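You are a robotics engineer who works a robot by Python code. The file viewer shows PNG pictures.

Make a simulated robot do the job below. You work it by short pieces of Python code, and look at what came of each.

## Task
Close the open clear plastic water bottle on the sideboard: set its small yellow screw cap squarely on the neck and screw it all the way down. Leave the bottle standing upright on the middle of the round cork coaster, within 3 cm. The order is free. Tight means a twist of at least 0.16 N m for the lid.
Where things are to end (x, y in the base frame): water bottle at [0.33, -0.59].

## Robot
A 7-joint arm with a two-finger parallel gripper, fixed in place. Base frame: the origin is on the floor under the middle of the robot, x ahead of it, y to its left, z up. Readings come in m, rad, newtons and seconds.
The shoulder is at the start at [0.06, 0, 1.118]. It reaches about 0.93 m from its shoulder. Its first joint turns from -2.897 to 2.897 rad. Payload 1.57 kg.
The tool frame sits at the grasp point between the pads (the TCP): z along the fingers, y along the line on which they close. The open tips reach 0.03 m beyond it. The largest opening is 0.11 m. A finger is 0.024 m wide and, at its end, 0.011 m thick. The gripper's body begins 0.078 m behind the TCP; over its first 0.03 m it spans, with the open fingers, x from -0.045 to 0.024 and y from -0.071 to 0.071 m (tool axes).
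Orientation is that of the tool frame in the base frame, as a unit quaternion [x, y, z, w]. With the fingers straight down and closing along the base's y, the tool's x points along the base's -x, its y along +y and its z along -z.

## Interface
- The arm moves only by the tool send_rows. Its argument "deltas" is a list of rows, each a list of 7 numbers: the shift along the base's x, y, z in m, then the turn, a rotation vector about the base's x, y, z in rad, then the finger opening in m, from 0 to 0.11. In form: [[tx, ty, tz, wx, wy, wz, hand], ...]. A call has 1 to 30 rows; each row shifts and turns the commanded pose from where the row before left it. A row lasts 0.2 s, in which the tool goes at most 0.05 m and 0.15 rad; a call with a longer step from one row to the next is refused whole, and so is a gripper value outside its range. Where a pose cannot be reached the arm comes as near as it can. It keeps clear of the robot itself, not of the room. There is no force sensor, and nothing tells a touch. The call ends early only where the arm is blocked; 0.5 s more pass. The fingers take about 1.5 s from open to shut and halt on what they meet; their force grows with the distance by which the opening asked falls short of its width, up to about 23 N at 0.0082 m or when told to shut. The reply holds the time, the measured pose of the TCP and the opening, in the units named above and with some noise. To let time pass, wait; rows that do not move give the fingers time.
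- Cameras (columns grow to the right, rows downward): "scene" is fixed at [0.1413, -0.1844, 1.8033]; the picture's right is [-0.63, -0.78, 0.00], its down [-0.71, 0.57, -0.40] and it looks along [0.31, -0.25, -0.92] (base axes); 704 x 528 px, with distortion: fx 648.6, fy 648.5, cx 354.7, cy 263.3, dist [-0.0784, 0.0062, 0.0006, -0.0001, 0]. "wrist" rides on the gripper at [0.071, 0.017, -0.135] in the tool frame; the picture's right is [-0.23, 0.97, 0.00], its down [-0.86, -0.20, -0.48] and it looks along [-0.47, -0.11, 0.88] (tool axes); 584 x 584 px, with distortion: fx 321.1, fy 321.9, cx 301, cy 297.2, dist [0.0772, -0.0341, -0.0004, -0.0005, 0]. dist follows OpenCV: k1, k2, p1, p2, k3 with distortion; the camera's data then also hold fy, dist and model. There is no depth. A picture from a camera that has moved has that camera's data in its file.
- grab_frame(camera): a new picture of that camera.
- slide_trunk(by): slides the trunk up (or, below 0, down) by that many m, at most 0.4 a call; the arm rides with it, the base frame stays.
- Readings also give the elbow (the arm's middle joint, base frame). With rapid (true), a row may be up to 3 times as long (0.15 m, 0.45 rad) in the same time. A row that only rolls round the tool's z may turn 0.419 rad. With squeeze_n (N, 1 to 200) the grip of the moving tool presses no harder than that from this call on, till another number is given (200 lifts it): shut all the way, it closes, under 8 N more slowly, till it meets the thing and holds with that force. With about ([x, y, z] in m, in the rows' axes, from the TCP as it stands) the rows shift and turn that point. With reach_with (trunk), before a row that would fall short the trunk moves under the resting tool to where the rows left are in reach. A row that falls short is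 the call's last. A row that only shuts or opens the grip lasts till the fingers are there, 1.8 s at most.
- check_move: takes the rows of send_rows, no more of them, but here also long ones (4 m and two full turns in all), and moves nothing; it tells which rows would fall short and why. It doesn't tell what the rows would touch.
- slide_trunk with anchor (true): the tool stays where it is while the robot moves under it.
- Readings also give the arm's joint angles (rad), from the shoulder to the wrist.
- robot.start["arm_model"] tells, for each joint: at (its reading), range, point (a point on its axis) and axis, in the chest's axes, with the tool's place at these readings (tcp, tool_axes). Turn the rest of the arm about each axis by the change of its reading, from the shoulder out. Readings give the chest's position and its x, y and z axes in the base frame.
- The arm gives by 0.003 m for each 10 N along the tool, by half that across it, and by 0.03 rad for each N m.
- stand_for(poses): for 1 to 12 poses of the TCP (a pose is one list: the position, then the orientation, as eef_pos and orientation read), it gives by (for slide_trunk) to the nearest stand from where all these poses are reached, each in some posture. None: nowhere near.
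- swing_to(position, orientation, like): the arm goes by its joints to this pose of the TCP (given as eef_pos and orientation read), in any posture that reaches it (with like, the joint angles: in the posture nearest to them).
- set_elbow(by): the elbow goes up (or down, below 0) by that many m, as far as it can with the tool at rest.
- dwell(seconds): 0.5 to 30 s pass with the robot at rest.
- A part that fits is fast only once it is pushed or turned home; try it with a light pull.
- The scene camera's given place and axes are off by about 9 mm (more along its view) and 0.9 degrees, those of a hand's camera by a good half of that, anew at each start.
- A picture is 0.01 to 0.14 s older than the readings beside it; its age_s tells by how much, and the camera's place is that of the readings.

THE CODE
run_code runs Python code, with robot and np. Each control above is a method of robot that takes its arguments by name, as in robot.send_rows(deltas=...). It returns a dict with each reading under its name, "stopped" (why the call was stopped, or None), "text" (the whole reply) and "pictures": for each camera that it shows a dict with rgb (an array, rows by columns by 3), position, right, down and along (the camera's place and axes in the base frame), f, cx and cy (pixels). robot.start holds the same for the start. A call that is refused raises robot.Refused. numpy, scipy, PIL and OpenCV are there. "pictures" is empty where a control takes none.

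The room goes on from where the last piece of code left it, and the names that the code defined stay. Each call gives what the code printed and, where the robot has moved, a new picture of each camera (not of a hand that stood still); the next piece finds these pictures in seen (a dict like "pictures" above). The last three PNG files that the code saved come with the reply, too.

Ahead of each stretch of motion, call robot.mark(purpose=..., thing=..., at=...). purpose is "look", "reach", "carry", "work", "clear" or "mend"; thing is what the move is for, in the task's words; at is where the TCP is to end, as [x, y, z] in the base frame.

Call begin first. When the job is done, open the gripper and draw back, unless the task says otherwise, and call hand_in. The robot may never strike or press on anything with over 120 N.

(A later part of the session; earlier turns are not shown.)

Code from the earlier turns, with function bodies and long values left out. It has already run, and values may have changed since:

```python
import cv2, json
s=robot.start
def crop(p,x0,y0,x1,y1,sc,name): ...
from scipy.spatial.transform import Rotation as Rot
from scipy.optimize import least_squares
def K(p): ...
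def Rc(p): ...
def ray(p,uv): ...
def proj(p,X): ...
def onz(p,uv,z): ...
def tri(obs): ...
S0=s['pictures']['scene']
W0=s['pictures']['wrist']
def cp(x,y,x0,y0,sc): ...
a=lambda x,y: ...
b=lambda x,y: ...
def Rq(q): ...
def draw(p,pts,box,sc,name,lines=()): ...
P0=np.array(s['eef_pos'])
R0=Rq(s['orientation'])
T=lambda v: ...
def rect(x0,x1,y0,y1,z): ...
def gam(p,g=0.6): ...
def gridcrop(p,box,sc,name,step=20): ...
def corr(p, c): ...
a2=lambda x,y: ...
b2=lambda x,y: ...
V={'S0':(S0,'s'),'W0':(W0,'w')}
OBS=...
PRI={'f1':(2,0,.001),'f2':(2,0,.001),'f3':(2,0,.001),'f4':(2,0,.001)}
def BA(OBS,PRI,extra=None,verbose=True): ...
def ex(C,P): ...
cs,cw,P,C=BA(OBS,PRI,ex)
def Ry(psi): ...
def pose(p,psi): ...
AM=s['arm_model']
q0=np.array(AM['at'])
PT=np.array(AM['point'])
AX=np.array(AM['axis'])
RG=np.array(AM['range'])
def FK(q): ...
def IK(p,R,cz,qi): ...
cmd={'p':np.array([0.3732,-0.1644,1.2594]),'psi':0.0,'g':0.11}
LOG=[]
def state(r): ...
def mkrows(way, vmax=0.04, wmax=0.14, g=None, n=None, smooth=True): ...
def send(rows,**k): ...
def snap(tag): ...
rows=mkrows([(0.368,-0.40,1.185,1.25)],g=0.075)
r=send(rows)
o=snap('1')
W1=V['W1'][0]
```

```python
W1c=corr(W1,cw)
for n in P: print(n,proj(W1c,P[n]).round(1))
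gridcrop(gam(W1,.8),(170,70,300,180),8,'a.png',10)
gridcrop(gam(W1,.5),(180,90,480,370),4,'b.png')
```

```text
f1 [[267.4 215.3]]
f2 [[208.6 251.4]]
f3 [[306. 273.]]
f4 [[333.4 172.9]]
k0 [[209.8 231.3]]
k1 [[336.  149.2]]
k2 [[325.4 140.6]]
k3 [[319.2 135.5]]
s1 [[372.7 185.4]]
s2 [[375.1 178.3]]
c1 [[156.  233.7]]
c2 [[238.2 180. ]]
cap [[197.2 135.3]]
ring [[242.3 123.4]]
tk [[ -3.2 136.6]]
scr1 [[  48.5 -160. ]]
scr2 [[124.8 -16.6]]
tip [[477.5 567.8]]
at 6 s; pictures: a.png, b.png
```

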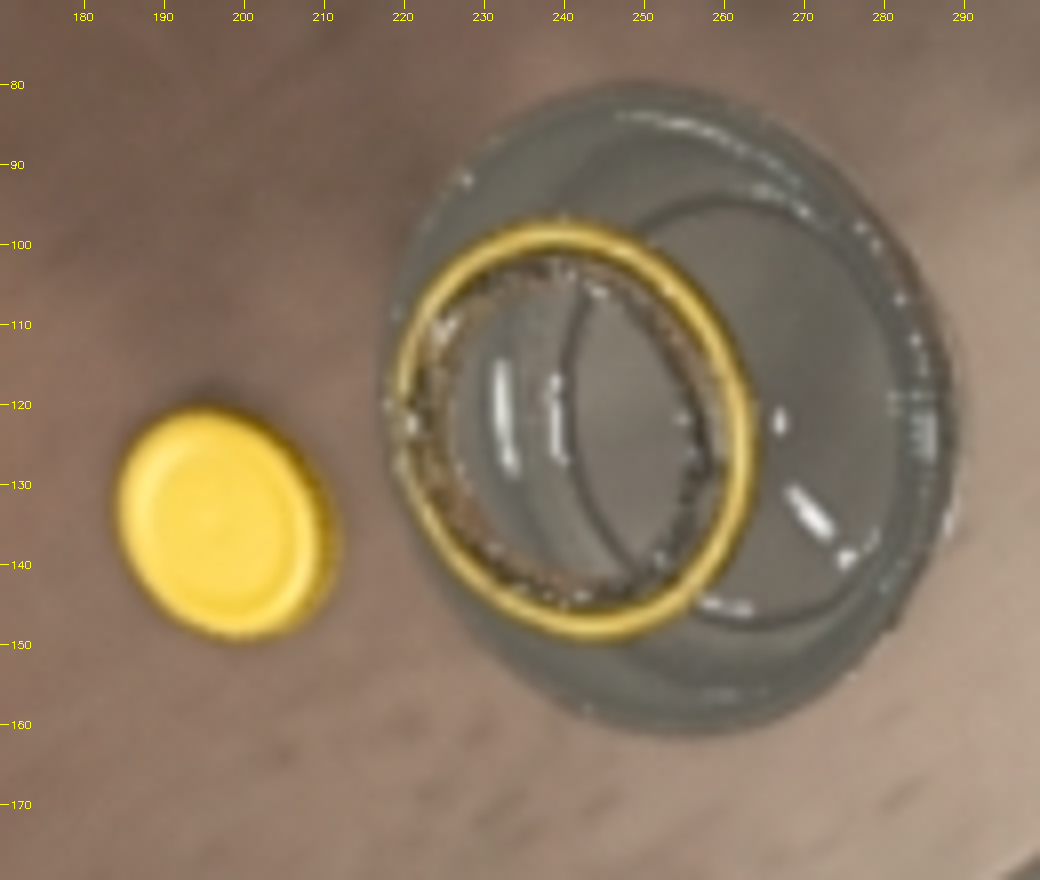

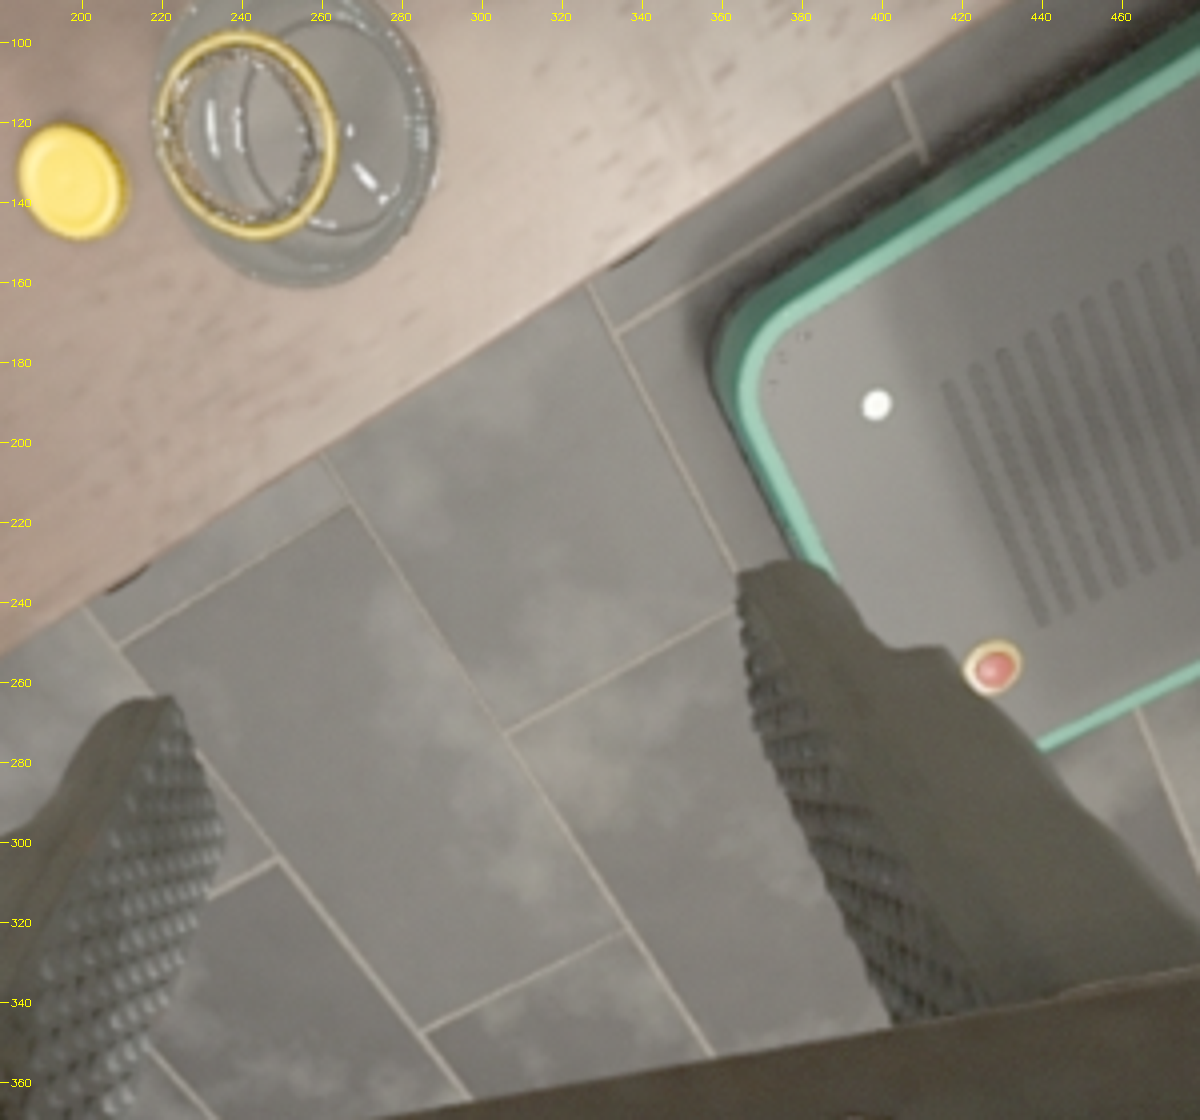

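```python
a3=lambda x,y:cp(x,y,170,70,8); b3=lambda x,y:cp(x,y,180,90,4)
OBS['f1'].append(('W1',b3(351,503)));OBS['f2'].append(('W1',b3(119,648)));OBS['f3'].append(('W1',b3(505,736)));OBS['f4'].append(('W1',b3(616,335)))
OBS['s1'].append(('W1',b3(773,383)));OBS['s2'].append(('W1',b3(783,356)))
OBS['f5']=[('W0',b2(898,801)),('W1',b3(279,859))];PRI['f5']=(2,0,.001)
OBS['f6']=[('W0',b2(1167,456)),('W1',b3(626,929))];PRI['f6']=(2,0,.001)
OBS['f7']=[('W0',b2(1170,729)),('W1',b3(422,1034))];PRI['f7']=(2,0,.001)
del OBS['f7']
OBS['led']=[('W0',(295.0,60.7)),('W1',b3(876,404))]
OBS['cap'].append(('W1',a3(221,523)));OBS['ring'].append(('W1',a3(572,431)))
cs,cw,P,C=BA(OBS,PRI,ex)
def circ(c,r,n=72,R=np.eye(3)):
    t=np.linspace(0,2*np.pi,n+1);return np.array(c)+np.c_[r*np.cos(t),r*np.sin(t),0*t]@R.T
Ls=[(circ(P['ring'],.0165),(255,0,0)),(circ(P['cap'],.015),(255,0,0)),(circ(P['cap']-[0,0,.012],.015),(0,0,255)),(circ(P['ring']+[0,0,.015],.0125),(0,255,255)),(circ([*P['ring'][:2],1.0],.032),(0,255,0))]
draw(gam(C['W1'],.8),[],(170,70,300,180),8,'a.png',Ls)
draw(gam(C['S0'],.8),[],(380,195,480,315),8,'b.png',Ls)
draw(gam(C['W0'],.8),[],(0,180,150,300),7,'c.png',Ls)
```

```text
cs [-0.0024  0.0109  0.0113 -0.0004 -0.015  -0.001 ] [0.0022 0.0023 0.0048 0.0016 0.0019 0.0041]
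cw [ 0.0045  0.0021 -0.0004  0.0043  0.0041 -0.0011] [0.0013 0.0018 0.0031 0.0014 0.0021 0.0038]
f1 [ 0.617  -0.2377 -0.0001] [0.0015 0.0013 0.001 ] [0.3, 0.6, 0.2]
f2 [ 0.9203 -0.2405  0.    ] [0.0019 0.0021 0.001 ] [0.4, 0.4, 0.4]
f3 [0.6157 0.0661 0.    ] [0.0021 0.0016 0.001 ] [0.1, 0.1, 0.4]
f4 [ 0.3096 -0.2372  0.    ] [0.0014 0.0015 0.001 ] [0.1, 0.2, 0.1]
k0 [ 0.5759 -0.3907  0.7079] [0.0041 0.0029 0.0105] [0.2, 0.2]
k1 [ 0.2984 -0.3884  0.7021] [0.0014 0.0021 0.0066] [0.1, 0.1]
k2 [ 0.2988 -0.3881  0.4514] [0.0015 0.0025 0.0108] [0.1, 0.1]
k3 [ 0.2992 -0.3882  0.1957] [0.0017 0.003  0.0165] [0.2, 0.2]
s1 [ 0.2248 -0.1812  0.2453] [0.0015 0.0017 0.0069] [0.1, 0.1, 0.3]
s2 [ 0.2099 -0.197   0.2508] [0.0015 0.0017 0.0067] [0.1, 0.1, 0.1]
c1 [ 0.981  -0.4182  0.1351] [0.0208 0.0073 0.0401] [0.0, 0.1]
c2 [ 0.6042 -0.4134  0.1393] [0.008  0.0052 0.0301] [0.3, 0.4]
cap [ 0.4483 -0.5119  0.861 ] [0.0012 0.0015 0.0033] [0.4, 0.1, 0.3]
ring [ 0.3668 -0.4808  1.0498] [0.0013 0.0015 0.0028] [0.1, 0.2, 0.2]
tk [ 0.5653 -0.5858  0.9933] [0.0021 0.0029 0.0036] [0.2, 0.3]
scr1 [ 0.3487 -0.2082  1.3495] [0.0015 0.0012 0.0027] [0.2, 0.0]
scr2 [ 0.349  -0.1874  1.3493] [0.0016 0.0012 0.0027] [0.2, 0.1]
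tip [ 0.3613 -0.2192  1.2303] [0.0013 0.001  0.0025] [0.1, 0.1]
f5 [ 0.9265  0.0633 -0.    ] [0.0028 0.0026 0.001 ] [0.1, 0.1]
f6 [ 0.6208  0.3669 -0.    ] [0.0036 0.0024 0.001 ] [0.5, 0.8]
led [ 0.1629 -0.1259  0.2543] [0.0021 0.0023 0.0081] [0.1, 0.1]
at 6 s; pictures: a.png, b.png, c.png
```

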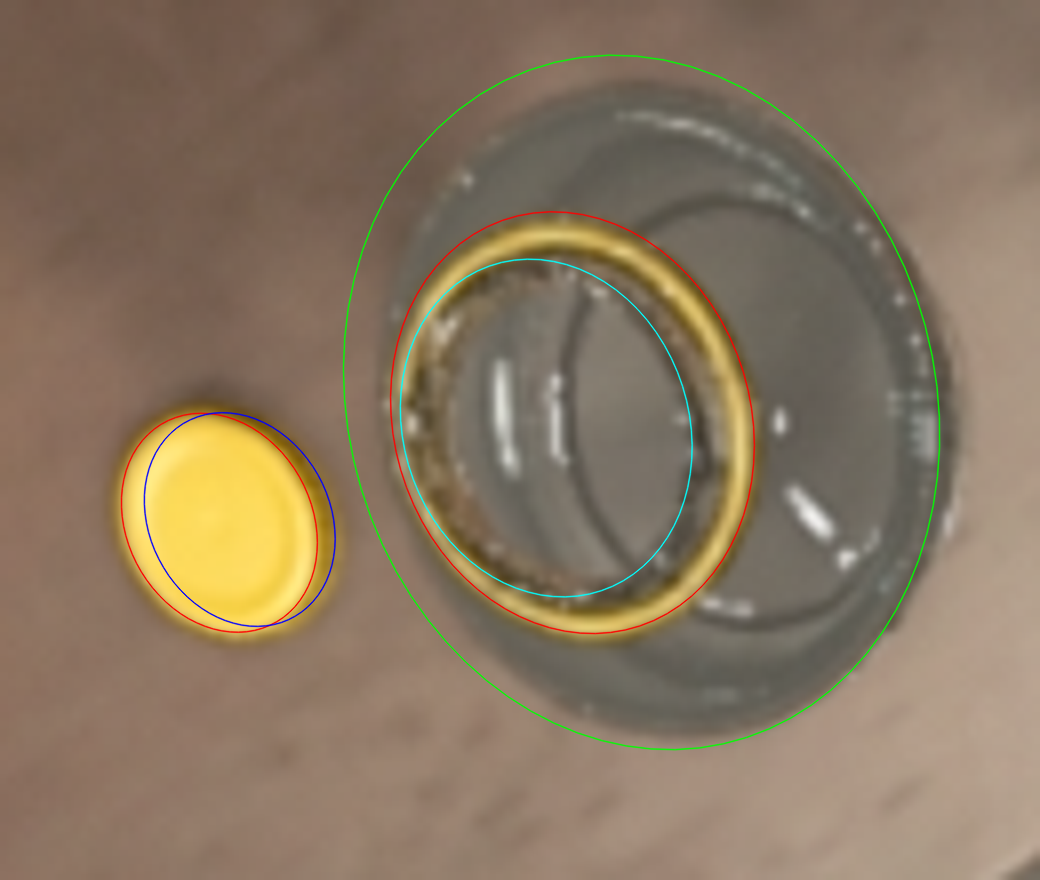

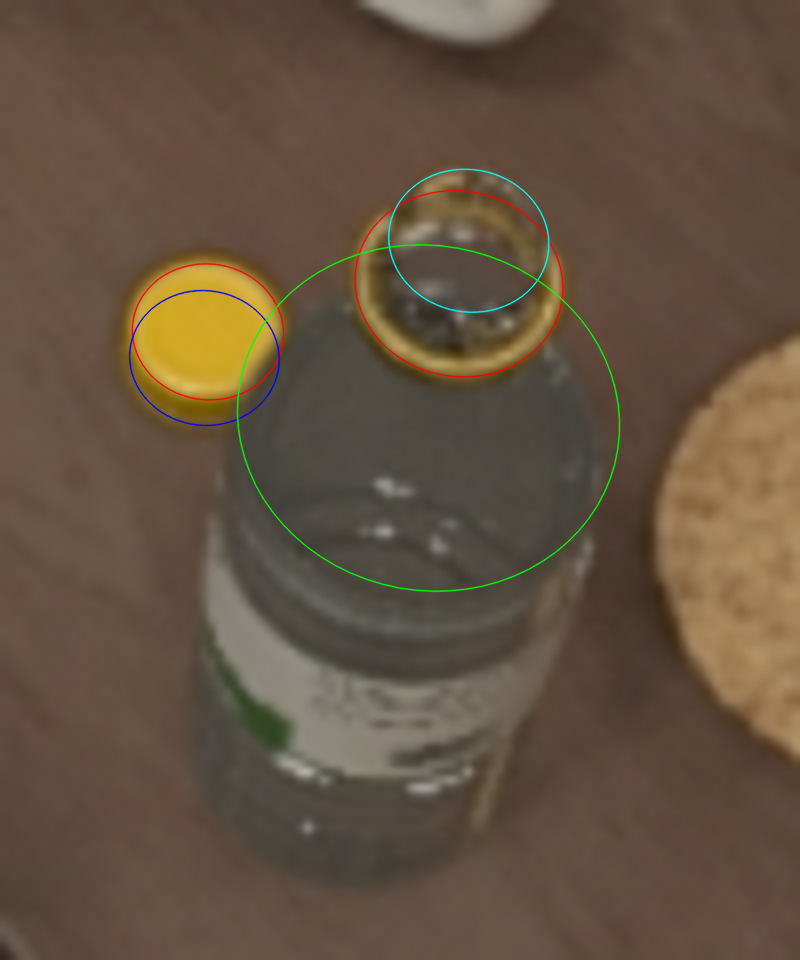

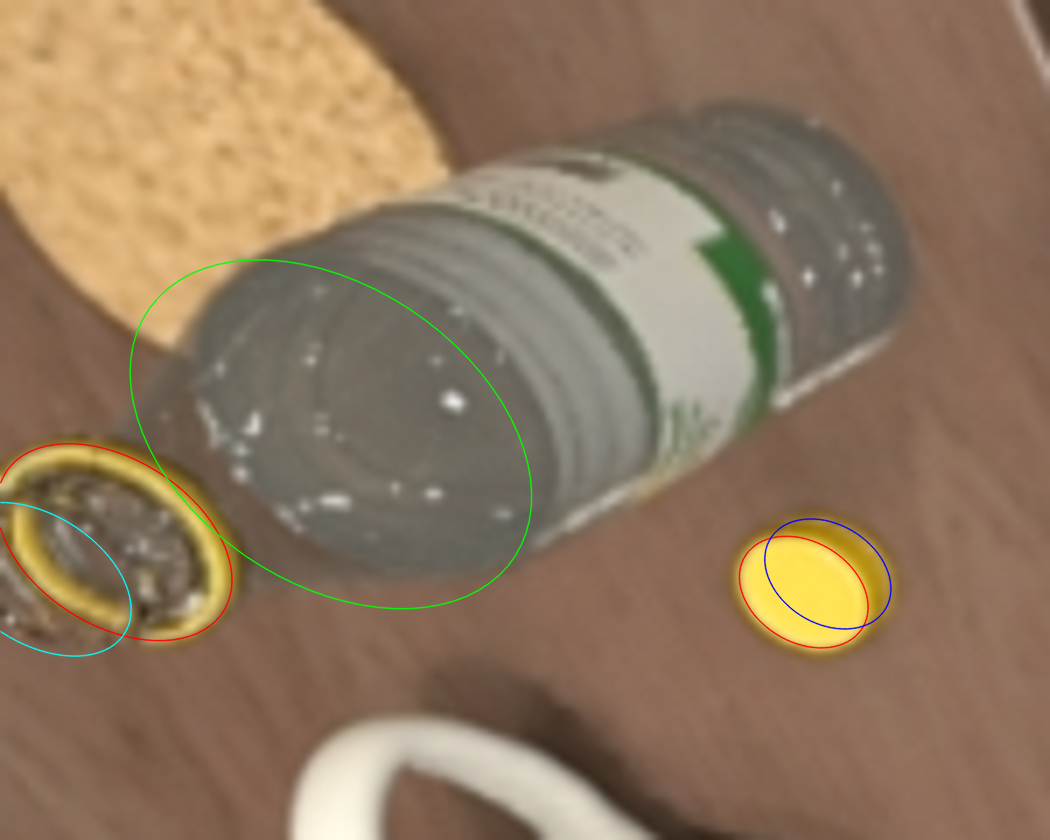

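```python
rows=mkrows([(0.367,-0.468,1.145,1.68),(0.3668,-0.4808,1.112,1.75)],g=0.06,vmax=0.03);print(len(rows))
print(robot.check_move(deltas=rows+[[0,0,-.04,0,0,0,.06],[0,0,.02,0,0,0,.06],[-.037,-.11,0,0,0,0,.06],[0,0,.035,0,0,0,.06]])['text'])
r=send(rows)
o=snap('2');W2=o['wrist']
W2c=corr(W2,cw)
draw(gam(W2c,.8),[],(180,150,420,390),4,'a.png',Ls)
gridcrop(gam(W2,.8),(240,200,370,330),8,'b.png',10)
```

```text
7
every row is in reach
t 7.7 pos [0.367, -0.4822, 1.1124] err mm [ 0.2 -1.4  0.4] roterr [ 0.0044 -0.001   0.0021] open 0.0597 q [1.005, 0.49, 0.201, 1.077, -0.005, 1.377, -2.752] chest 1.1572 stopped None
at 8 s; pictures: scene, wrist, a.png, b.png
```

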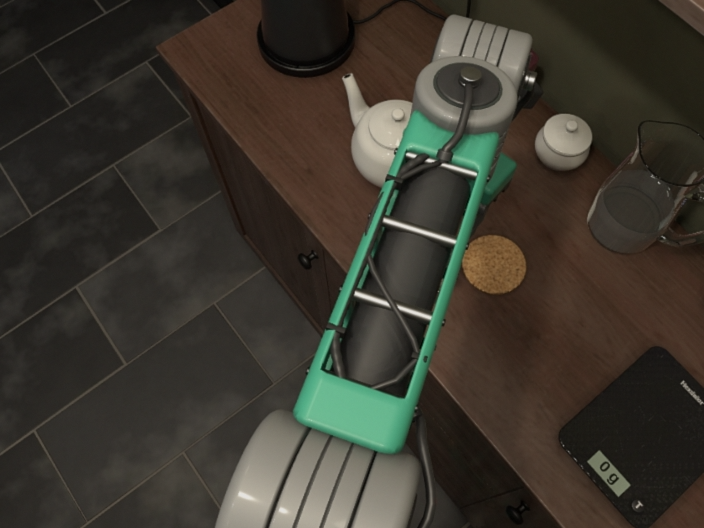

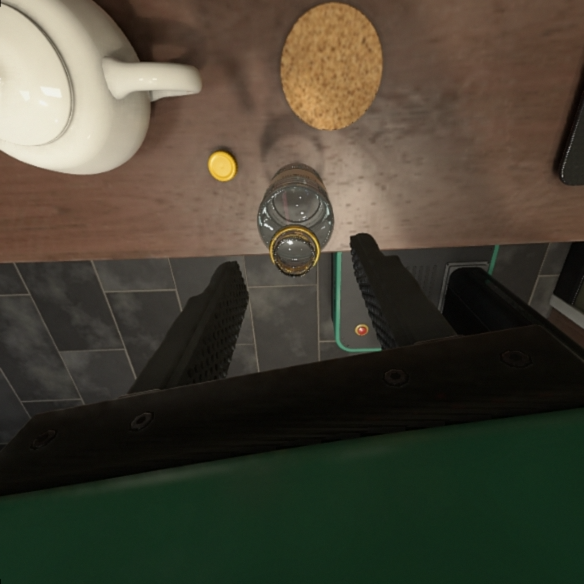

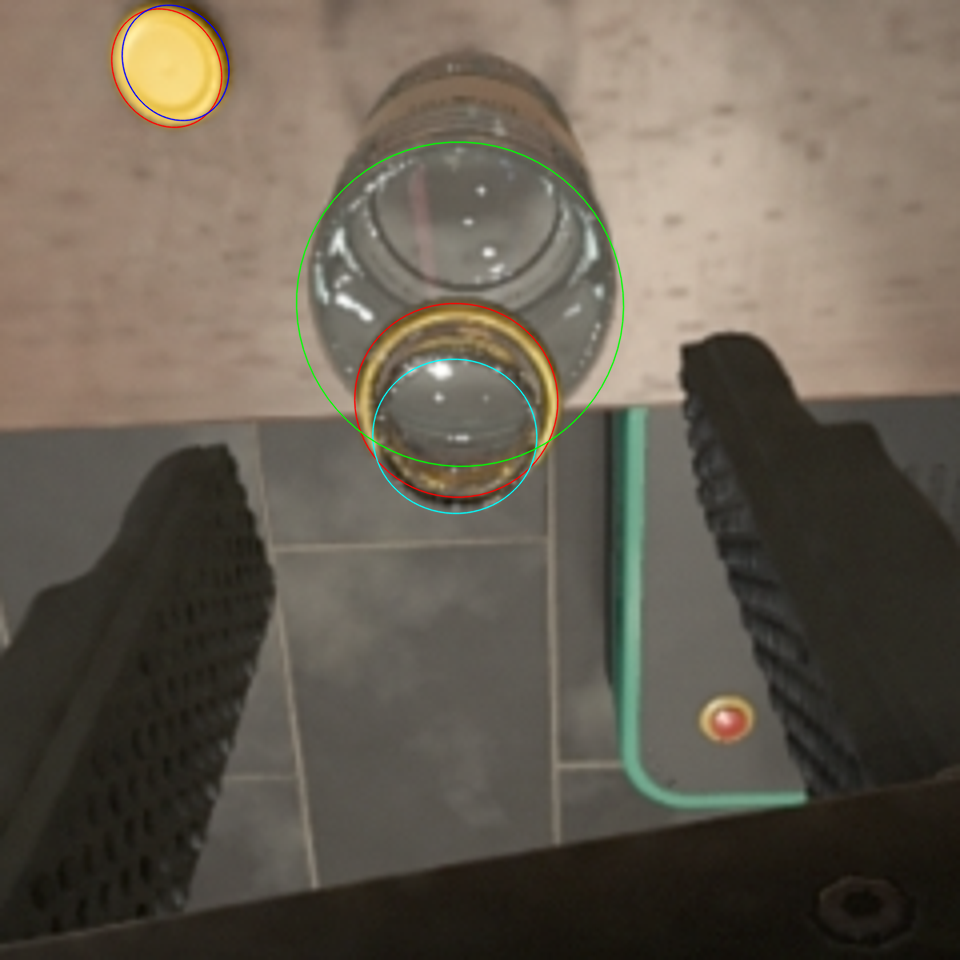

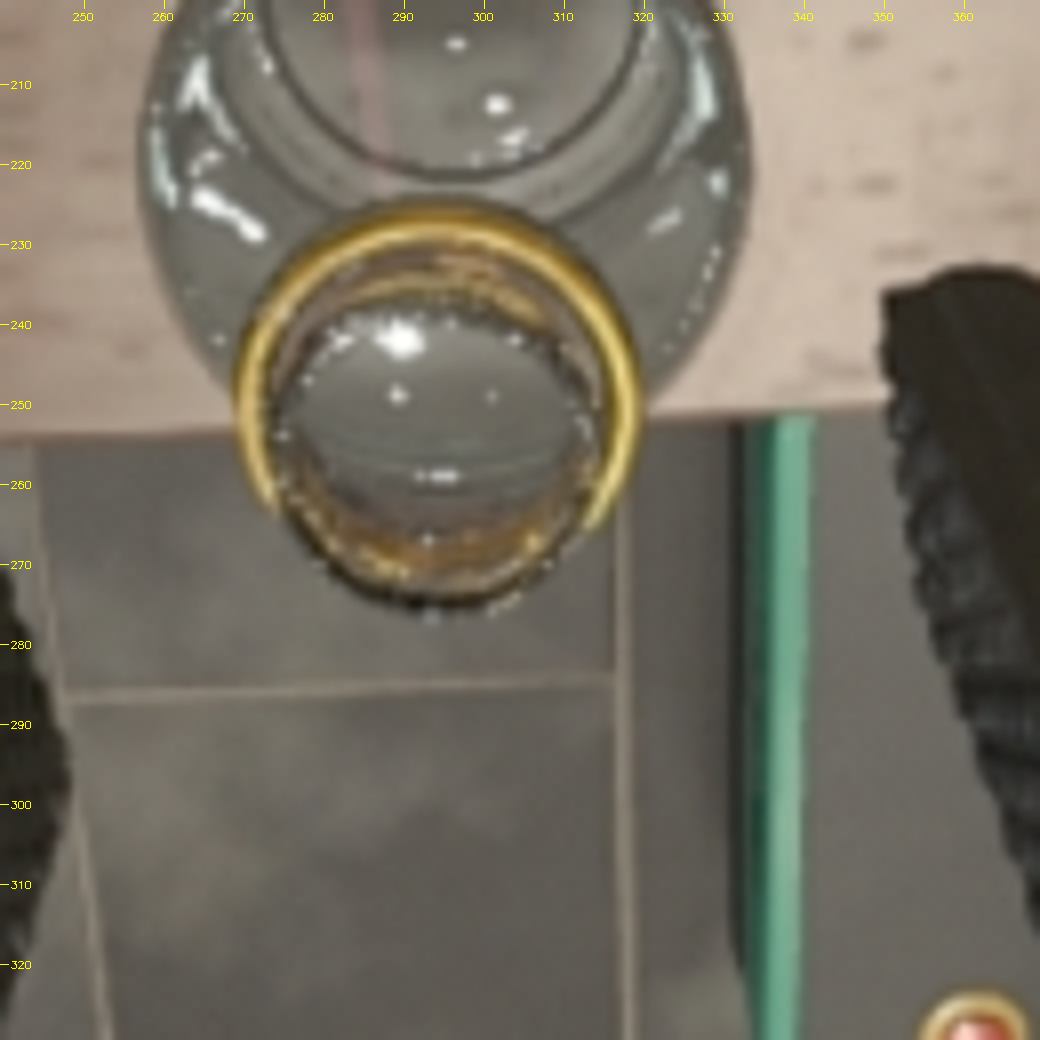

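```python
from scipy.ndimage import map_coordinates, gaussian_filter
def yellow(rgb):
    x=rgb.astype(float);return (x[...,0]+x[...,1])/2-x[...,2]
def edgepts(p,c,r,feat=yellow,w=5,angs=None,R=np.eye(3),sign=-1,minr=4):
    F=gaussian_filter(feat(p['rgb']),0.6);out=[]
    angs=np.linspace(0,2*np.pi,60,endpoint=False) if angs is None else angs
    c=np.array(c)
    for t in angs:
        e=R@np.array([np.cos(t),np.sin(t),0]);tt=R@np.array([-np.sin(t),np.cos(t),0])
        u0,u1,u2=proj(p,[c+r*e,c+r*e+1e-4*tt,c+r*1.01*e]);d=u1-u0;n=np.array([d[1],-d[0]]);n/=np.linalg.norm(n)
        if n@(u2-u0)<0:n=-n
        ss=np.arange(-w,w+.01,.1);U=u0+ss[:,None]*n
        if U.min()<1 or U[:,0].max()>F.shape[1]-2 or U[:,1].max()>F.shape[0]-2: continue
        v=map_coordinates(F,[U[:,1],U[:,0]],order=3,prefilter=True);g=sign*np.gradient(v,.1);i=g.argmax()
        if 2<i<len(ss)-3 and g[i]>minr: out.append(U[i])
    return np.array(out)
def circres(p,uv,c,r):
    n=cv2.undistortPointsIter(uv.reshape(-1,1,2).astype(float),K(p),np.array(p['dist']),None,None,(3,20,1e-9))[:,0]
    D=np.c_[n,np.ones(len(n))]@Rc(p).T;t=(c[2]-p['position'][2])/D[:,2];X=p['position']+D*t[:,None]
    return (np.linalg.norm(X[:,:2]-c[:2],axis=1)-r)*p['f']/t
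a4=lambda x,y:cp(x,y,240,200,8); b4=lambda x,y:cp(x,y,180,150,4)
OBS['f1'].append(('W2',b4(274,549)));OBS['f4'].append(('W2',a4(620,678)));OBS['f3'].append(('W2',b4(300,776)))
OBS['cap'].append(('W2',b4(167,67)));OBS['ring'].append(('W2',a4(439,405)))
cs,cw,P,C=BA(OBS,PRI,ex)
cc=np.array([.328,-.591,.854])
E={v:edgepts(C[v],cc,.052,w=7) for v in ['S0','W0','W1','W2']}
o=least_squares(lambda x:np.concatenate([circres(C[v],E[v],x[:3],x[3]) for v in E]),np.r_[cc,.052],loss='cauchy',f_scale=.5,x_scale=.01)
print('coaster',o.x,{v:(len(E[v]),np.median(abs(circres(C[v],E[v],o.x[:3],o.x[3]))).round(2)) for v in E})
COA=o.x
Lc=[(circ(COA[:3],COA[3]),(255,0,0)),(circ(COA[:3]-[0,0,.005],COA[3]),(0,0,255))]
draw(gam(C['W2'],.8),[],(260,0,400,150),6,'a.png',Lc)
draw(gam(C['S0'],.8),[],(450,220,540,310),9,'b.png',Lc)
draw(gam(C['W0'],.8),[],(0,160,100,240),9,'c.png',Lc)
```

```text
cs [-0.0037  0.0106  0.0079 -0.003  -0.0126  0.0021] [0.0017 0.0021 0.004  0.0015 0.0017 0.0037]
cw [ 0.0062  0.002  -0.0009  0.0067  0.0023  0.0031] [0.0012 0.0016 0.0026 0.0012 0.0018 0.0034]
f1 [ 0.6116 -0.2357  0.0001] [0.0017 0.0015 0.001 ] [0.4, 0.9, 1.7, 68.2]
f2 [ 0.9164 -0.2415 -0.0001] [0.0019 0.002  0.001 ] [0.5, 0.2, 0.7]
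f3 [0.6118 0.068  0.0002] [0.0021 0.0015 0.001 ] [0.1, 0.3, 1.3, 54.7]
f4 [ 0.3056 -0.2344  0.0001] [0.0013 0.0016 0.001 ] [0.4, 0.3, 1.1, 68.5]
k0 [ 0.5749 -0.3911  0.703 ] [0.004  0.0028 0.0103] [0.1, 0.2]
k1 [ 0.2958 -0.3879  0.697 ] [0.0011 0.002  0.0065] [0.1, 0.1]
k2 [ 0.2956 -0.3874  0.4437] [0.0013 0.0024 0.0107] [0.1, 0.1]
k3 [ 0.2954 -0.3875  0.1849] [0.0016 0.003  0.0165] [0.2, 0.2]
s1 [ 0.2214 -0.1784  0.2322] [0.0013 0.0016 0.007 ] [0.2, 0.0, 0.3]
s2 [ 0.2063 -0.1944  0.2379] [0.0014 0.0017 0.0068] [0.1, 0.1, 0.1]
c1 [ 0.9784 -0.419   0.1306] [0.0204 0.0072 0.0398] [0.0, 0.0]
c2 [ 0.6026 -0.4139  0.1282] [0.008  0.0053 0.0303] [0.3, 0.5]
cap [ 0.4472 -0.5134  0.856 ] [0.0009 0.0009 0.0029] [0.3, 0.3, 0.4, 0.3]
ring [ 0.3649 -0.481   1.0478] [0.001  0.0009 0.0026] [0.1, 0.2, 0.2, 0.1]
tk [ 0.5641 -0.5875  0.9903] [0.0019 0.0025 0.0035] [0.2, 0.2]
scr1 [ 0.3487 -0.2071  1.3494] [0.0011 0.0011 0.0026] [0.2, 0.0]
scr2 [ 0.3492 -0.1862  1.3491] [0.0012 0.0012 0.0026] [0.2, 0.1]
tip [ 0.3611 -0.2182  1.2291] [0.001  0.001  0.0024] [0.0, 0.0]
f5 [ 0.9243  0.0612 -0.0001] [0.0028 0.0026 0.001 ] [0.6, 0.7]
f6 [ 0.6195  0.3672 -0.0001] [0.0034 0.0024 0.001 ] [0.6, 1.4]
led [ 0.1588 -0.1222  0.2405] [0.0019 0.0022 0.0082] [0.0, 0.1]
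coaster [ 0.32401983 -0.593638    0.84865629  0.05092554] {'S0': (60, 0.29), 'W0': (24, 0.13), 'W1': (29, 0.3), 'W2': (54, 0.39)}
at 8 s; pictures: a.png, b.png, c.png
```

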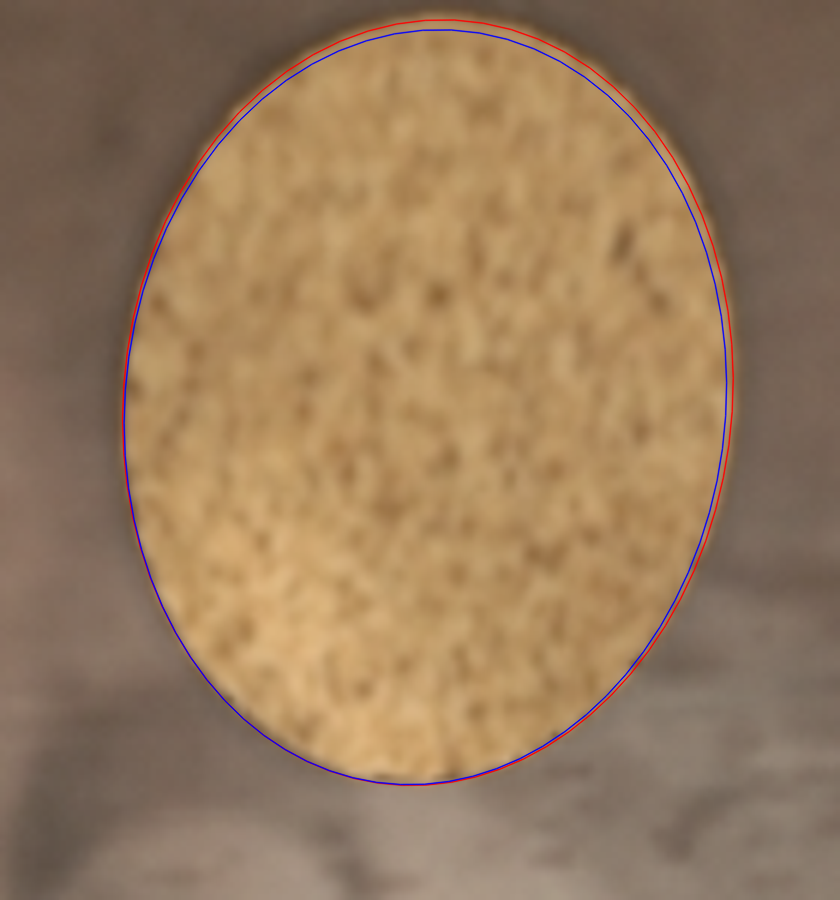

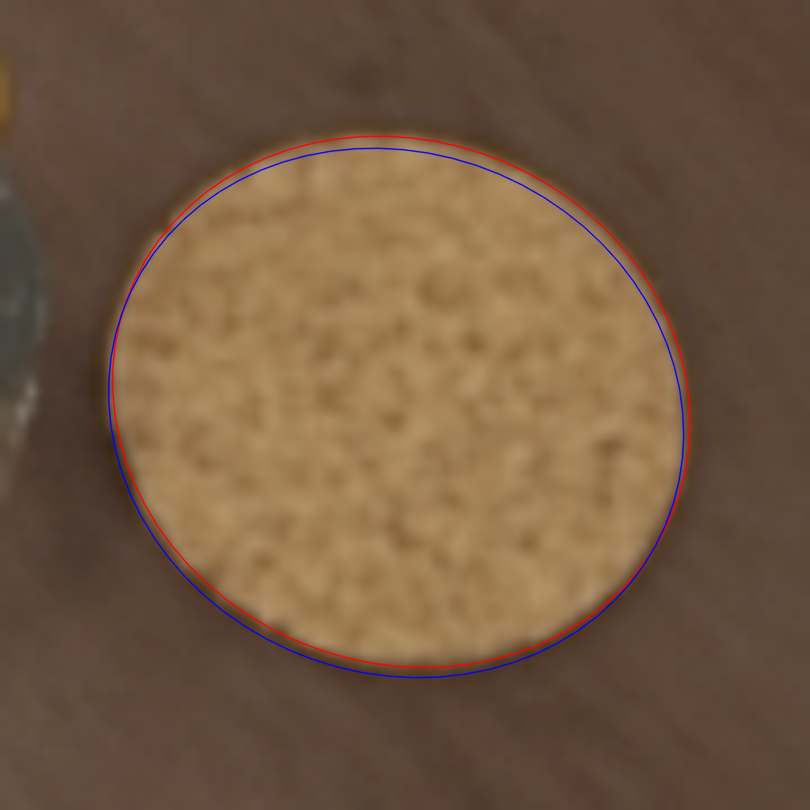

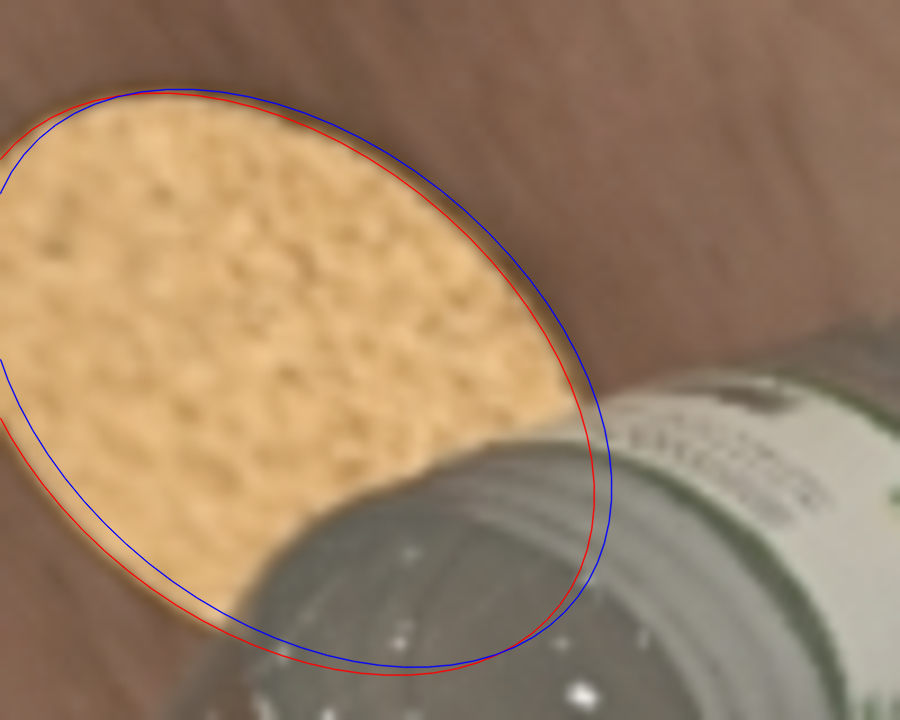

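```python
for n in ['f1','f4','f3']: OBS[n].pop()
OBS['f3'].append(('W2',b4(274,549)));OBS['f6'].append(('W2',b4(300,776)))
OBS['f8']=[('W0',b2(827,193)),('W2',a4(620,678))];PRI['f8']=(2,0,.001)
OBS['f9']=[('W0',b2(1166,93)),('W2',b4(555,767))];PRI['f9']=(2,0,.001)
OBS['cork']=[('S0',cp(608,446,450,220,9)),('W2',cp(624,245,260,0,6)),('W0',cp(52,247,0,160,9))]
cs,cw,P,C=BA(OBS,PRI,ex)
o=least_squares(lambda x:np.concatenate([circres(C[v],E[v],x[:3],x[3]) for v in E]),np.r_[cc,.052],loss='cauchy',f_scale=.5,x_scale=.01)
print('coaster',o.x,{v:(len(E[v]),np.median(abs(circres(C[v],E[v],o.x[:3],o.x[3]))).round(2)) for v in E})
COA=o.x
def TT(r): 
    p=np.array(r['eef_pos']);R=Rq(r['orientation']);return (lambda v:p+np.array(v)@R.T),p,R
Tf,_,_=TT(LOG[-1]);h=LOG[-1]['opening']/2
L=[(Tf(rect(-.012,.012,-h-.011,-h,.03)),(255,0,0)),(Tf(rect(-.012,.012,h,h+.011,.03)),(255,0,0)),(Tf([[.012,h,.03],[.012,h,-.03],[-.012,h,-.03],[-.012,h,.03]]),(0,255,0)),(Tf([[.012,-h,.03],[.012,-h,-.03],[-.012,-h,-.03],[-.012,-h,.03]]),(0,255,0))]
draw(gam(C['W2'],.45),[],(160,200,440,400),5,'a.png',L)
```

```text
cs [-0.0012  0.0117  0.0083  0.0008 -0.0153 -0.0021] [0.0016 0.0021 0.0039 0.0014 0.0016 0.0035]
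cw [ 0.0045  0.0015 -0.0021  0.0035  0.0041 -0.0031] [0.0011 0.0016 0.0026 0.001  0.0018 0.0032]
f1 [ 0.6173 -0.2384 -0.0001] [0.0014 0.0013 0.001 ] [0.4, 0.5, 0.2]
f2 [ 0.9211 -0.2408  0.0001] [0.0018 0.0019 0.001 ] [0.4, 0.4, 0.4]
f3 [ 0.6149  0.0653 -0.0001] [0.0018 0.0014 0.001 ] [0.1, 0.1, 0.7, 0.9]
f4 [ 0.3095 -0.2383  0.    ] [0.0012 0.0014 0.001 ] [0.2, 0.2, 0.3]
k0 [ 0.5765 -0.3918  0.7067] [0.004  0.0028 0.0102] [0.2, 0.2]
k1 [ 0.2978 -0.3896  0.7017] [0.0011 0.0019 0.0063] [0.1, 0.1]
k2 [ 0.2984 -0.3894  0.4508] [0.0012 0.0024 0.0105] [0.0, 0.1]
k3 [ 0.2989 -0.3896  0.1951] [0.0015 0.0029 0.0162] [0.2, 0.3]
s1 [ 0.2243 -0.1821  0.2451] [0.0012 0.0015 0.0064] [0.1, 0.1, 0.1]
s2 [ 0.2094 -0.198   0.2506] [0.0012 0.0015 0.0064] [0.1, 0.0, 0.1]
c1 [ 0.9854 -0.4199  0.1288] [0.0206 0.0071 0.0397] [0.1, 0.1]
c2 [ 0.6048 -0.4147  0.1381] [0.008  0.0052 0.0297] [0.3, 0.4]
cap [ 0.4486 -0.5132  0.861 ] [0.0009 0.0009 0.0029] [0.3, 0.2, 0.2, 0.1]
ring [ 0.3665 -0.4819  1.0503] [0.001  0.0009 0.0027] [0.2, 0.2, 0.4, 0.1]
tk [ 0.5659 -0.5873  0.9934] [0.0019 0.0025 0.0034] [0.3, 0.3]
scr1 [ 0.3477 -0.2082  1.3506] [0.0011 0.0011 0.0026] [0.2, 0.0]
scr2 [ 0.348  -0.1873  1.3503] [0.0012 0.0012 0.0026] [0.2, 0.1]
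tip [ 0.3604 -0.2193  1.2308] [0.001  0.001  0.0025] [0.0, 0.1]
f5 [0.9268 0.0637 0.    ] [0.0026 0.0023 0.001 ] [0.2, 0.2]
f6 [ 0.6192  0.3665 -0.    ] [0.0029 0.0021 0.001 ] [0.5, 1.0, 0.3]
led [ 0.1624 -0.1271  0.2549] [0.0018 0.0021 0.0077] [0.1, 0.1]
f8 [ 0.3141  0.0645 -0.0001] [0.002  0.0019 0.001 ] [0.3, 0.4]
f9 [ 0.3116  0.3671 -0.    ] [0.0028 0.0023 0.001 ] [0.1, 0.2]
cork [ 0.2959 -0.6154  0.8546] [0.0015 0.0015 0.0029] [0.4, 0.2, 0.2]
coaster [ 0.32683627 -0.5936256   0.85339469  0.05055962] {'S0': (60, 0.12), 'W0': (24, 0.21), 'W1': (29, 0.49), 'W2': (54, 0.25)}
at 8 s; pictures: a.png
```

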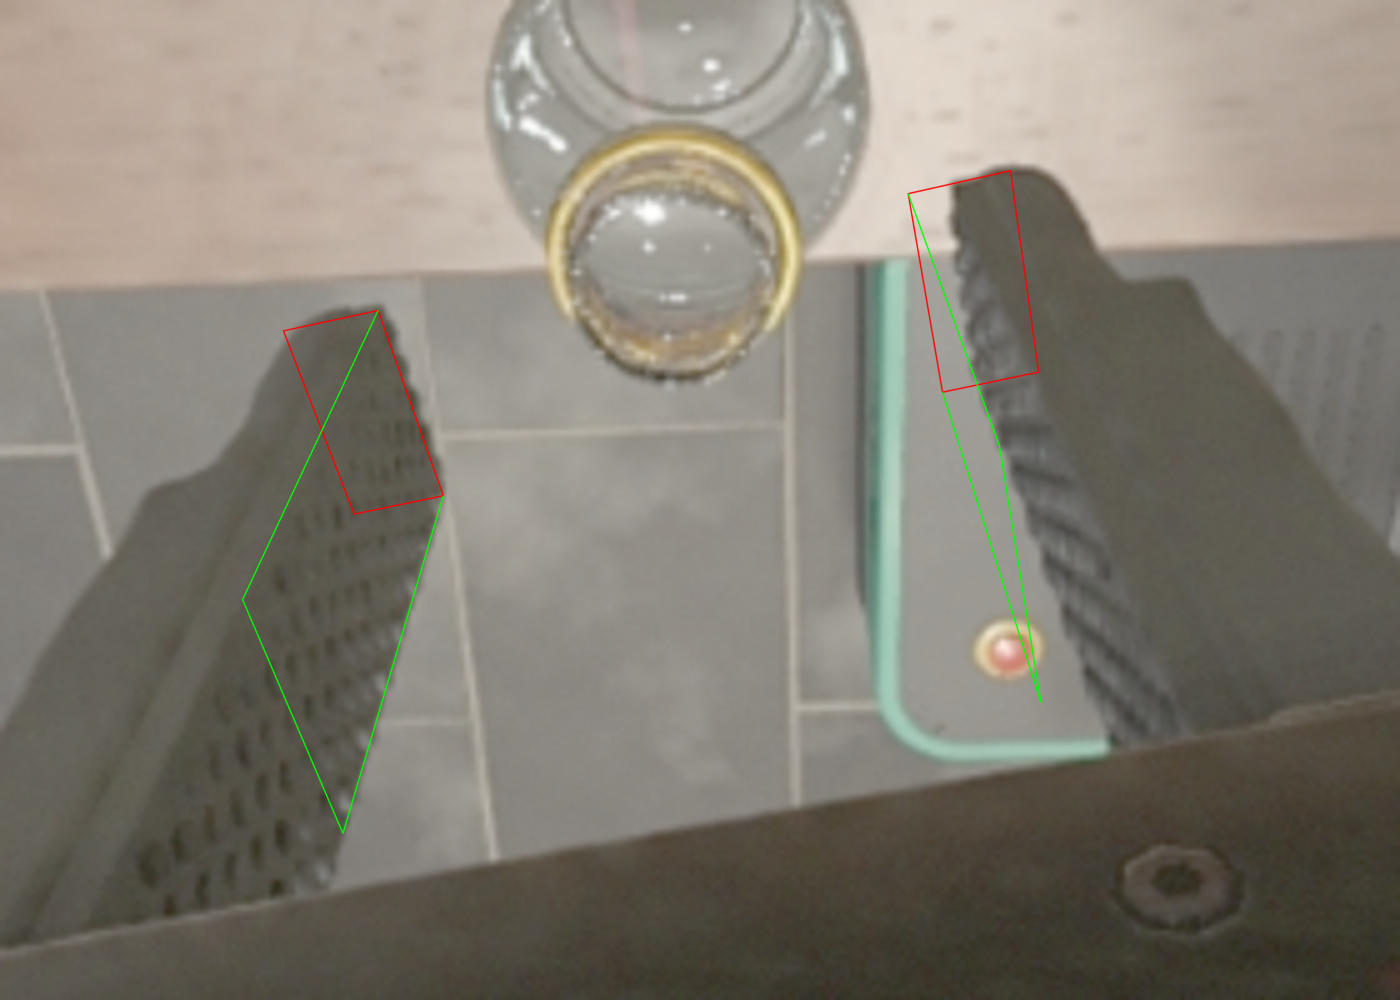

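```python
Wt=dict(W0);Wt['position']=R0.T@(W0['position']-P0)
for k in('right','down','along'):Wt[k]=R0.T@W0[k]
print(Wt['position'],Wt['right'],Wt['down'],Wt['along'])
for v,r in(('W1',LOG[0]),('W2',LOG[1])):
    _,p,R=TT(r);print(R.T@(V[v][0]['position']-p),R.T@V[v][0]['along'])
TIPS=[(.1099,1,b2(993,663)),(.0748,1,b3(737,574)),(.0597,1,a4(882,291)),(.1099,-1,b2(168,843)),(.0748,-1,b3(173,696)),(.0597,-1,b4(226,446))]
def ex2(C,P):
    # tips in tool frame, through W0's corrected camera
    t=R0.T@(P['tip']-P0);d=-t[1]-.05495
    r=[(t[0]-.012)/.001,(t[2]-.03)/.0007,d/.004]
    for o_,sg,uv in TIPS: r+=list((proj(C['W0'],T([t[0],sg*(o_/2+d),t[2]]))[0]-uv)/.6)
    return r
cs,cw,P,C=BA(OBS,PRI,ex2)
print(R0.T@(P['tip']-P0),np.round(ex2(C,P),1))
o=least_squares(lambda x:np.concatenate([circres(C[v],E[v],x[:3],x[3]) for v in E]),np.r_[cc,.052],loss='cauchy',f_scale=.5,x_scale=.01)
print('coaster',o.x);COA=o.x
```

```text
[ 0.0712      0.01547017 -0.13506933] [-0.2278      0.97369665  0.0026474 ] [-0.8546     -0.1986408  -0.47979824] [-0.4666     -0.11145498  0.87737885]
[ 0.07225302  0.01431233 -0.1350927 ] [-0.46620216 -0.10866498  0.8780192 ]
[ 0.07110385  0.01594543 -0.13482135] [-0.46454774 -0.10672089  0.87900402]
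cs [-0.001   0.0114  0.0127  0.0004 -0.0162 -0.0041] [0.0012 0.0012 0.0023 0.001  0.0011 0.0021]
cw [ 0.0032  0.0012  0.0006  0.0039  0.0054 -0.0045] [0.0003 0.0008 0.0015 0.0007 0.0008 0.0017]
f1 [ 0.6172 -0.2382 -0.    ] [0.0013 0.0012 0.001 ] [0.4, 0.5, 0.2]
f2 [ 0.9203 -0.24    0.0001] [0.0016 0.0015 0.001 ] [0.4, 0.4, 0.4]
f3 [ 0.6141  0.0648 -0.0001] [0.0014 0.0013 0.001 ] [0.1, 0.1, 0.7, 0.9]
f4 [ 0.31   -0.2388  0.    ] [0.0012 0.0012 0.001 ] [0.2, 0.2, 0.3]
k0 [ 0.576  -0.391   0.7079] [0.004  0.0027 0.0098] [0.2, 0.2]
k1 [ 0.2988 -0.3897  0.7019] [0.0008 0.0018 0.0058] [0.1, 0.1]
k2 [ 0.2993 -0.3894  0.4516] [0.001  0.0022 0.0101] [0.0, 0.1]
k3 [ 0.2998 -0.3896  0.1965] [0.0014 0.0028 0.0159] [0.2, 0.2]
s1 [ 0.225  -0.183   0.2458] [0.001  0.0011 0.0062] [0.1, 0.1, 0.0]
s2 [ 0.2102 -0.1988  0.2512] [0.001  0.0011 0.0061] [0.1, 0.0, 0.1]
c1 [ 0.9826 -0.4179  0.1328] [0.0203 0.0068 0.0391] [0.1, 0.1]
c2 [ 0.6045 -0.4138  0.1402] [0.0079 0.0051 0.0294] [0.3, 0.4]
cap [ 0.4492 -0.5124  0.8606] [0.0005 0.0006 0.0018] [0.2, 0.2, 0.1, 0.0]
ring [ 0.3676 -0.4815  1.0492] [0.0003 0.0006 0.0014] [0.3, 0.3, 0.7, 0.2]
tk [ 0.5662 -0.5859  0.9926] [0.0016 0.0022 0.0027] [0.2, 0.3]
scr1 [ 0.3481 -0.2089  1.3485] [0.0007 0.0007 0.0014] [0.1, 0.0]
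scr2 [ 0.3483 -0.1882  1.3484] [0.0009 0.0006 0.0014] [0.3, 0.1]
tip [ 0.3608 -0.2199  1.2294] [0.0006 0.0004 0.0007] [0.1, 0.4]
f5 [0.9254 0.0638 0.    ] [0.0022 0.002  0.001 ] [0.2, 0.2]
f6 [ 0.6178  0.3655 -0.0001] [0.0021 0.0018 0.001 ] [0.4, 1.0, 0.4]
led [ 0.1632 -0.1282  0.2555] [0.0016 0.0017 0.0075] [0.1, 0.1]
f8 [ 0.3139  0.0635 -0.0001] [0.0016 0.0017 0.001 ] [0.3, 0.4]
f9 [ 0.3109  0.3656 -0.    ] [0.0019 0.0018 0.001 ] [0.1, 0.2]
cork [ 0.2974 -0.6144  0.8544] [0.0006 0.001  0.0018] [0.3, 0.1, 0.2]
[ 0.01190069 -0.05668289  0.02985138] [-0.1 -0.2  0.4  0.2  0.1  0.1 -0.1 -0.3  0.5  0.6 -0.3 -0.9  0.3 -1.  -0.2]
coaster [ 0.32821904 -0.59269928  0.85310028  0.05032513]
at 8 s; pictures: none, as the robot has not moved
```

```python
def orth(R): U,_,Vt=np.linalg.svd(R);return U@Vt
def toolof(p):
    R=orth(Rc(p))@orth(Rc(Wt)).T;return np.array(p['position'])-R@Wt['position'],R
for v,r in(('W0',s),('W1',LOG[0]),('W2',LOG[1])):
    p,R=toolof(V[v][0]);f,Rf,_=FK(np.array(r['joint angles']));print(v,p.round(4),r['eef_pos'],(f+r['chest position']).round(4),Rot.from_matrix(R@Rq(r['orientation']).T).as_rotvec().round(4),Rot.from_matrix(Rf@Rq(r['orientation']).T).as_rotvec().round(4))
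p,R=toolof(W2);print(R.T@(P['ring']-p),R[:,2])
X=onz(C['W2'],a4(439,405),P['ring'][2]);print(X,R.T@(X-p))
for i in range(3):
    q=robot.grab_frame(camera='wrist')['pictures']['wrist'];print(q['position'],q['along'],q['right'])
```

```text
W0 [ 0.3727 -0.1633  1.2594] [0.3727, -0.1633, 1.2594] [ 0.3736 -0.1647  1.2586] [-0. -0. -0.] [-0.003  -0.     -0.0001]
W1 [ 0.3688 -0.4023  1.186 ] [0.3685, -0.401, 1.1861] [ 0.3695 -0.4021  1.1868] [ 0.001   0.0041 -0.0018] [-0.0019  0.0003 -0.0011]
W2 [ 0.3659 -0.4826  1.1119] [0.367, -0.4822, 1.1124] [ 0.3675 -0.4812  1.1129] [-0.0033  0.0049 -0.0001] [-0.0009  0.0021 -0.0003]
[-0.00069486 -0.00210479  0.0626664 ] [-0.00389818  0.00105775 -0.99999184]
[ 0.36741589 -0.48152318  1.04922716] [-0.00070336 -0.00196173  0.06266693]
[ 0.364  -0.5556  1.2469] [ 0.0221  0.48   -0.8769] [-0.9988  0.0486  0.0013]
[ 0.364  -0.5556  1.2469] [ 0.0221  0.48   -0.8769] [-0.9988  0.0486  0.0013]
[ 0.364  -0.5556  1.2469] [ 0.0221  0.48   -0.8769] [-0.9988  0.0486  0.0013]
at 8 s; pictures: none, as the robot has not moved
```

```python
tgt=cmd['p']+[.0017,.0008,0];tgt[2]=1.0745
rows=mkrows([(*tgt,1.75)],g=0.05,vmax=0.02);print(len(rows))
rows+=[[0,0,0,0,0,0,0.0]]
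r=send(rows)
o=snap('3');W3=corr(o['wrist'],cw);print(toolof(o['wrist']))
draw(gam(W3,.6),[],(220,180,400,360),5,'a.png',[(circ(P['ring'],.0165),(255,0,0))])
```

```text
4
t 10.1 pos [0.37, -0.4815, 1.0735] err mm [ 1.5 -1.5 -1. ] roterr [ 0.0044 -0.001   0.0021] open 0.0258 q [1.0, 0.492, 0.243, 1.121, -0.012, 1.288, -2.742] chest 1.1572 stopped None
(array([ 0.36732007, -0.48018262,  1.07293704]), array([[ 0.18078135, -0.98351831, -0.00313535],
       [-0.98351731, -0.18079047,  0.00291768],
       [-0.00343644,  0.00255621, -0.99999083]]))
at 10 s; pictures: scene, wrist, a.png
```

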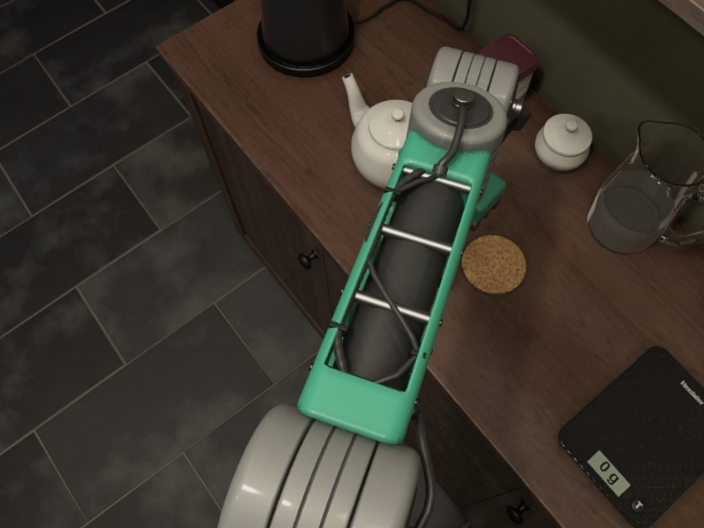

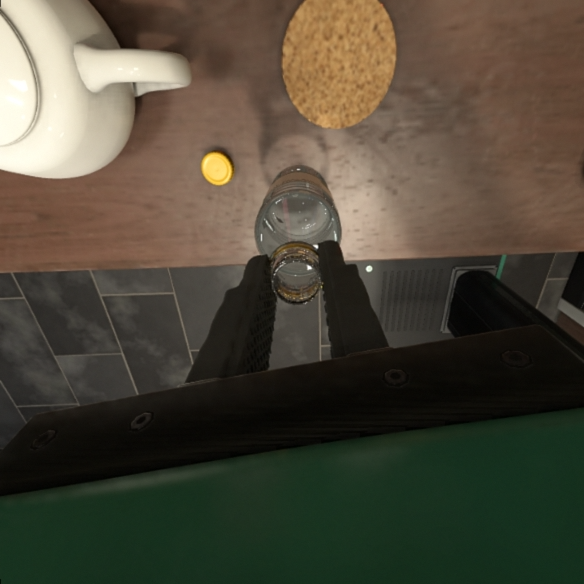

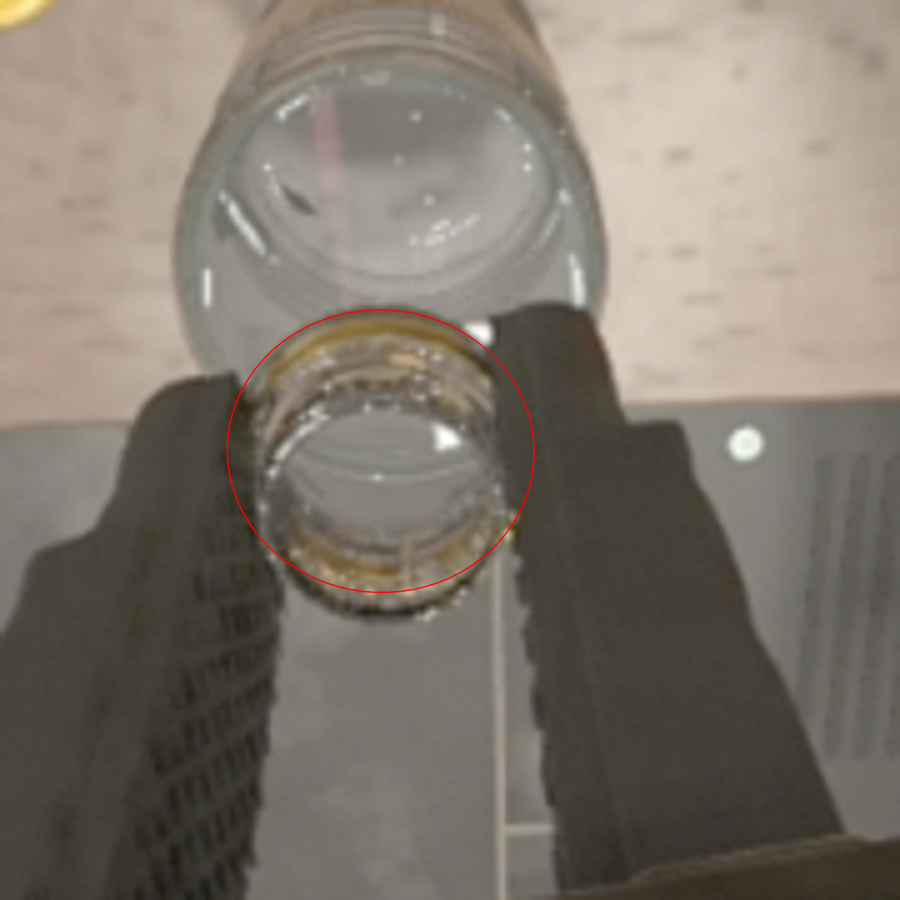

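```python
S3=corr(V['S3'][0],cs);S2=corr(V['S2'][0],cs);S1=corr(V['S1'][0],cs)
def housing(q,ch,r=.047,h=.043):
    f,R,pts=FK(np.array(q));c=pts[5]+ch
    ax=np.array([np.sin(q[0]),np.cos(q[0]),0]);u=np.cross(ax,[0,0,1.]);B=np.c_[u,[0,0,1.],ax]
    return [circ(c+sg*h*ax,r,R=B) for sg in(-1,1)],c
r=LOG[-1];H,c=housing(r['joint angles'],np.array(r['chest position']));print(c)
draw(gam(S3),[c],(400,0,704,200),4,'a.png',[(x,(255,0,0)) for x in H])
gridcrop(gam(S0,.5),(520,0,704,150),6,'b.png')
```

```text
[ 0.37054229 -0.4800753   1.31765426]
at 10 s; pictures: a.png, b.png
```

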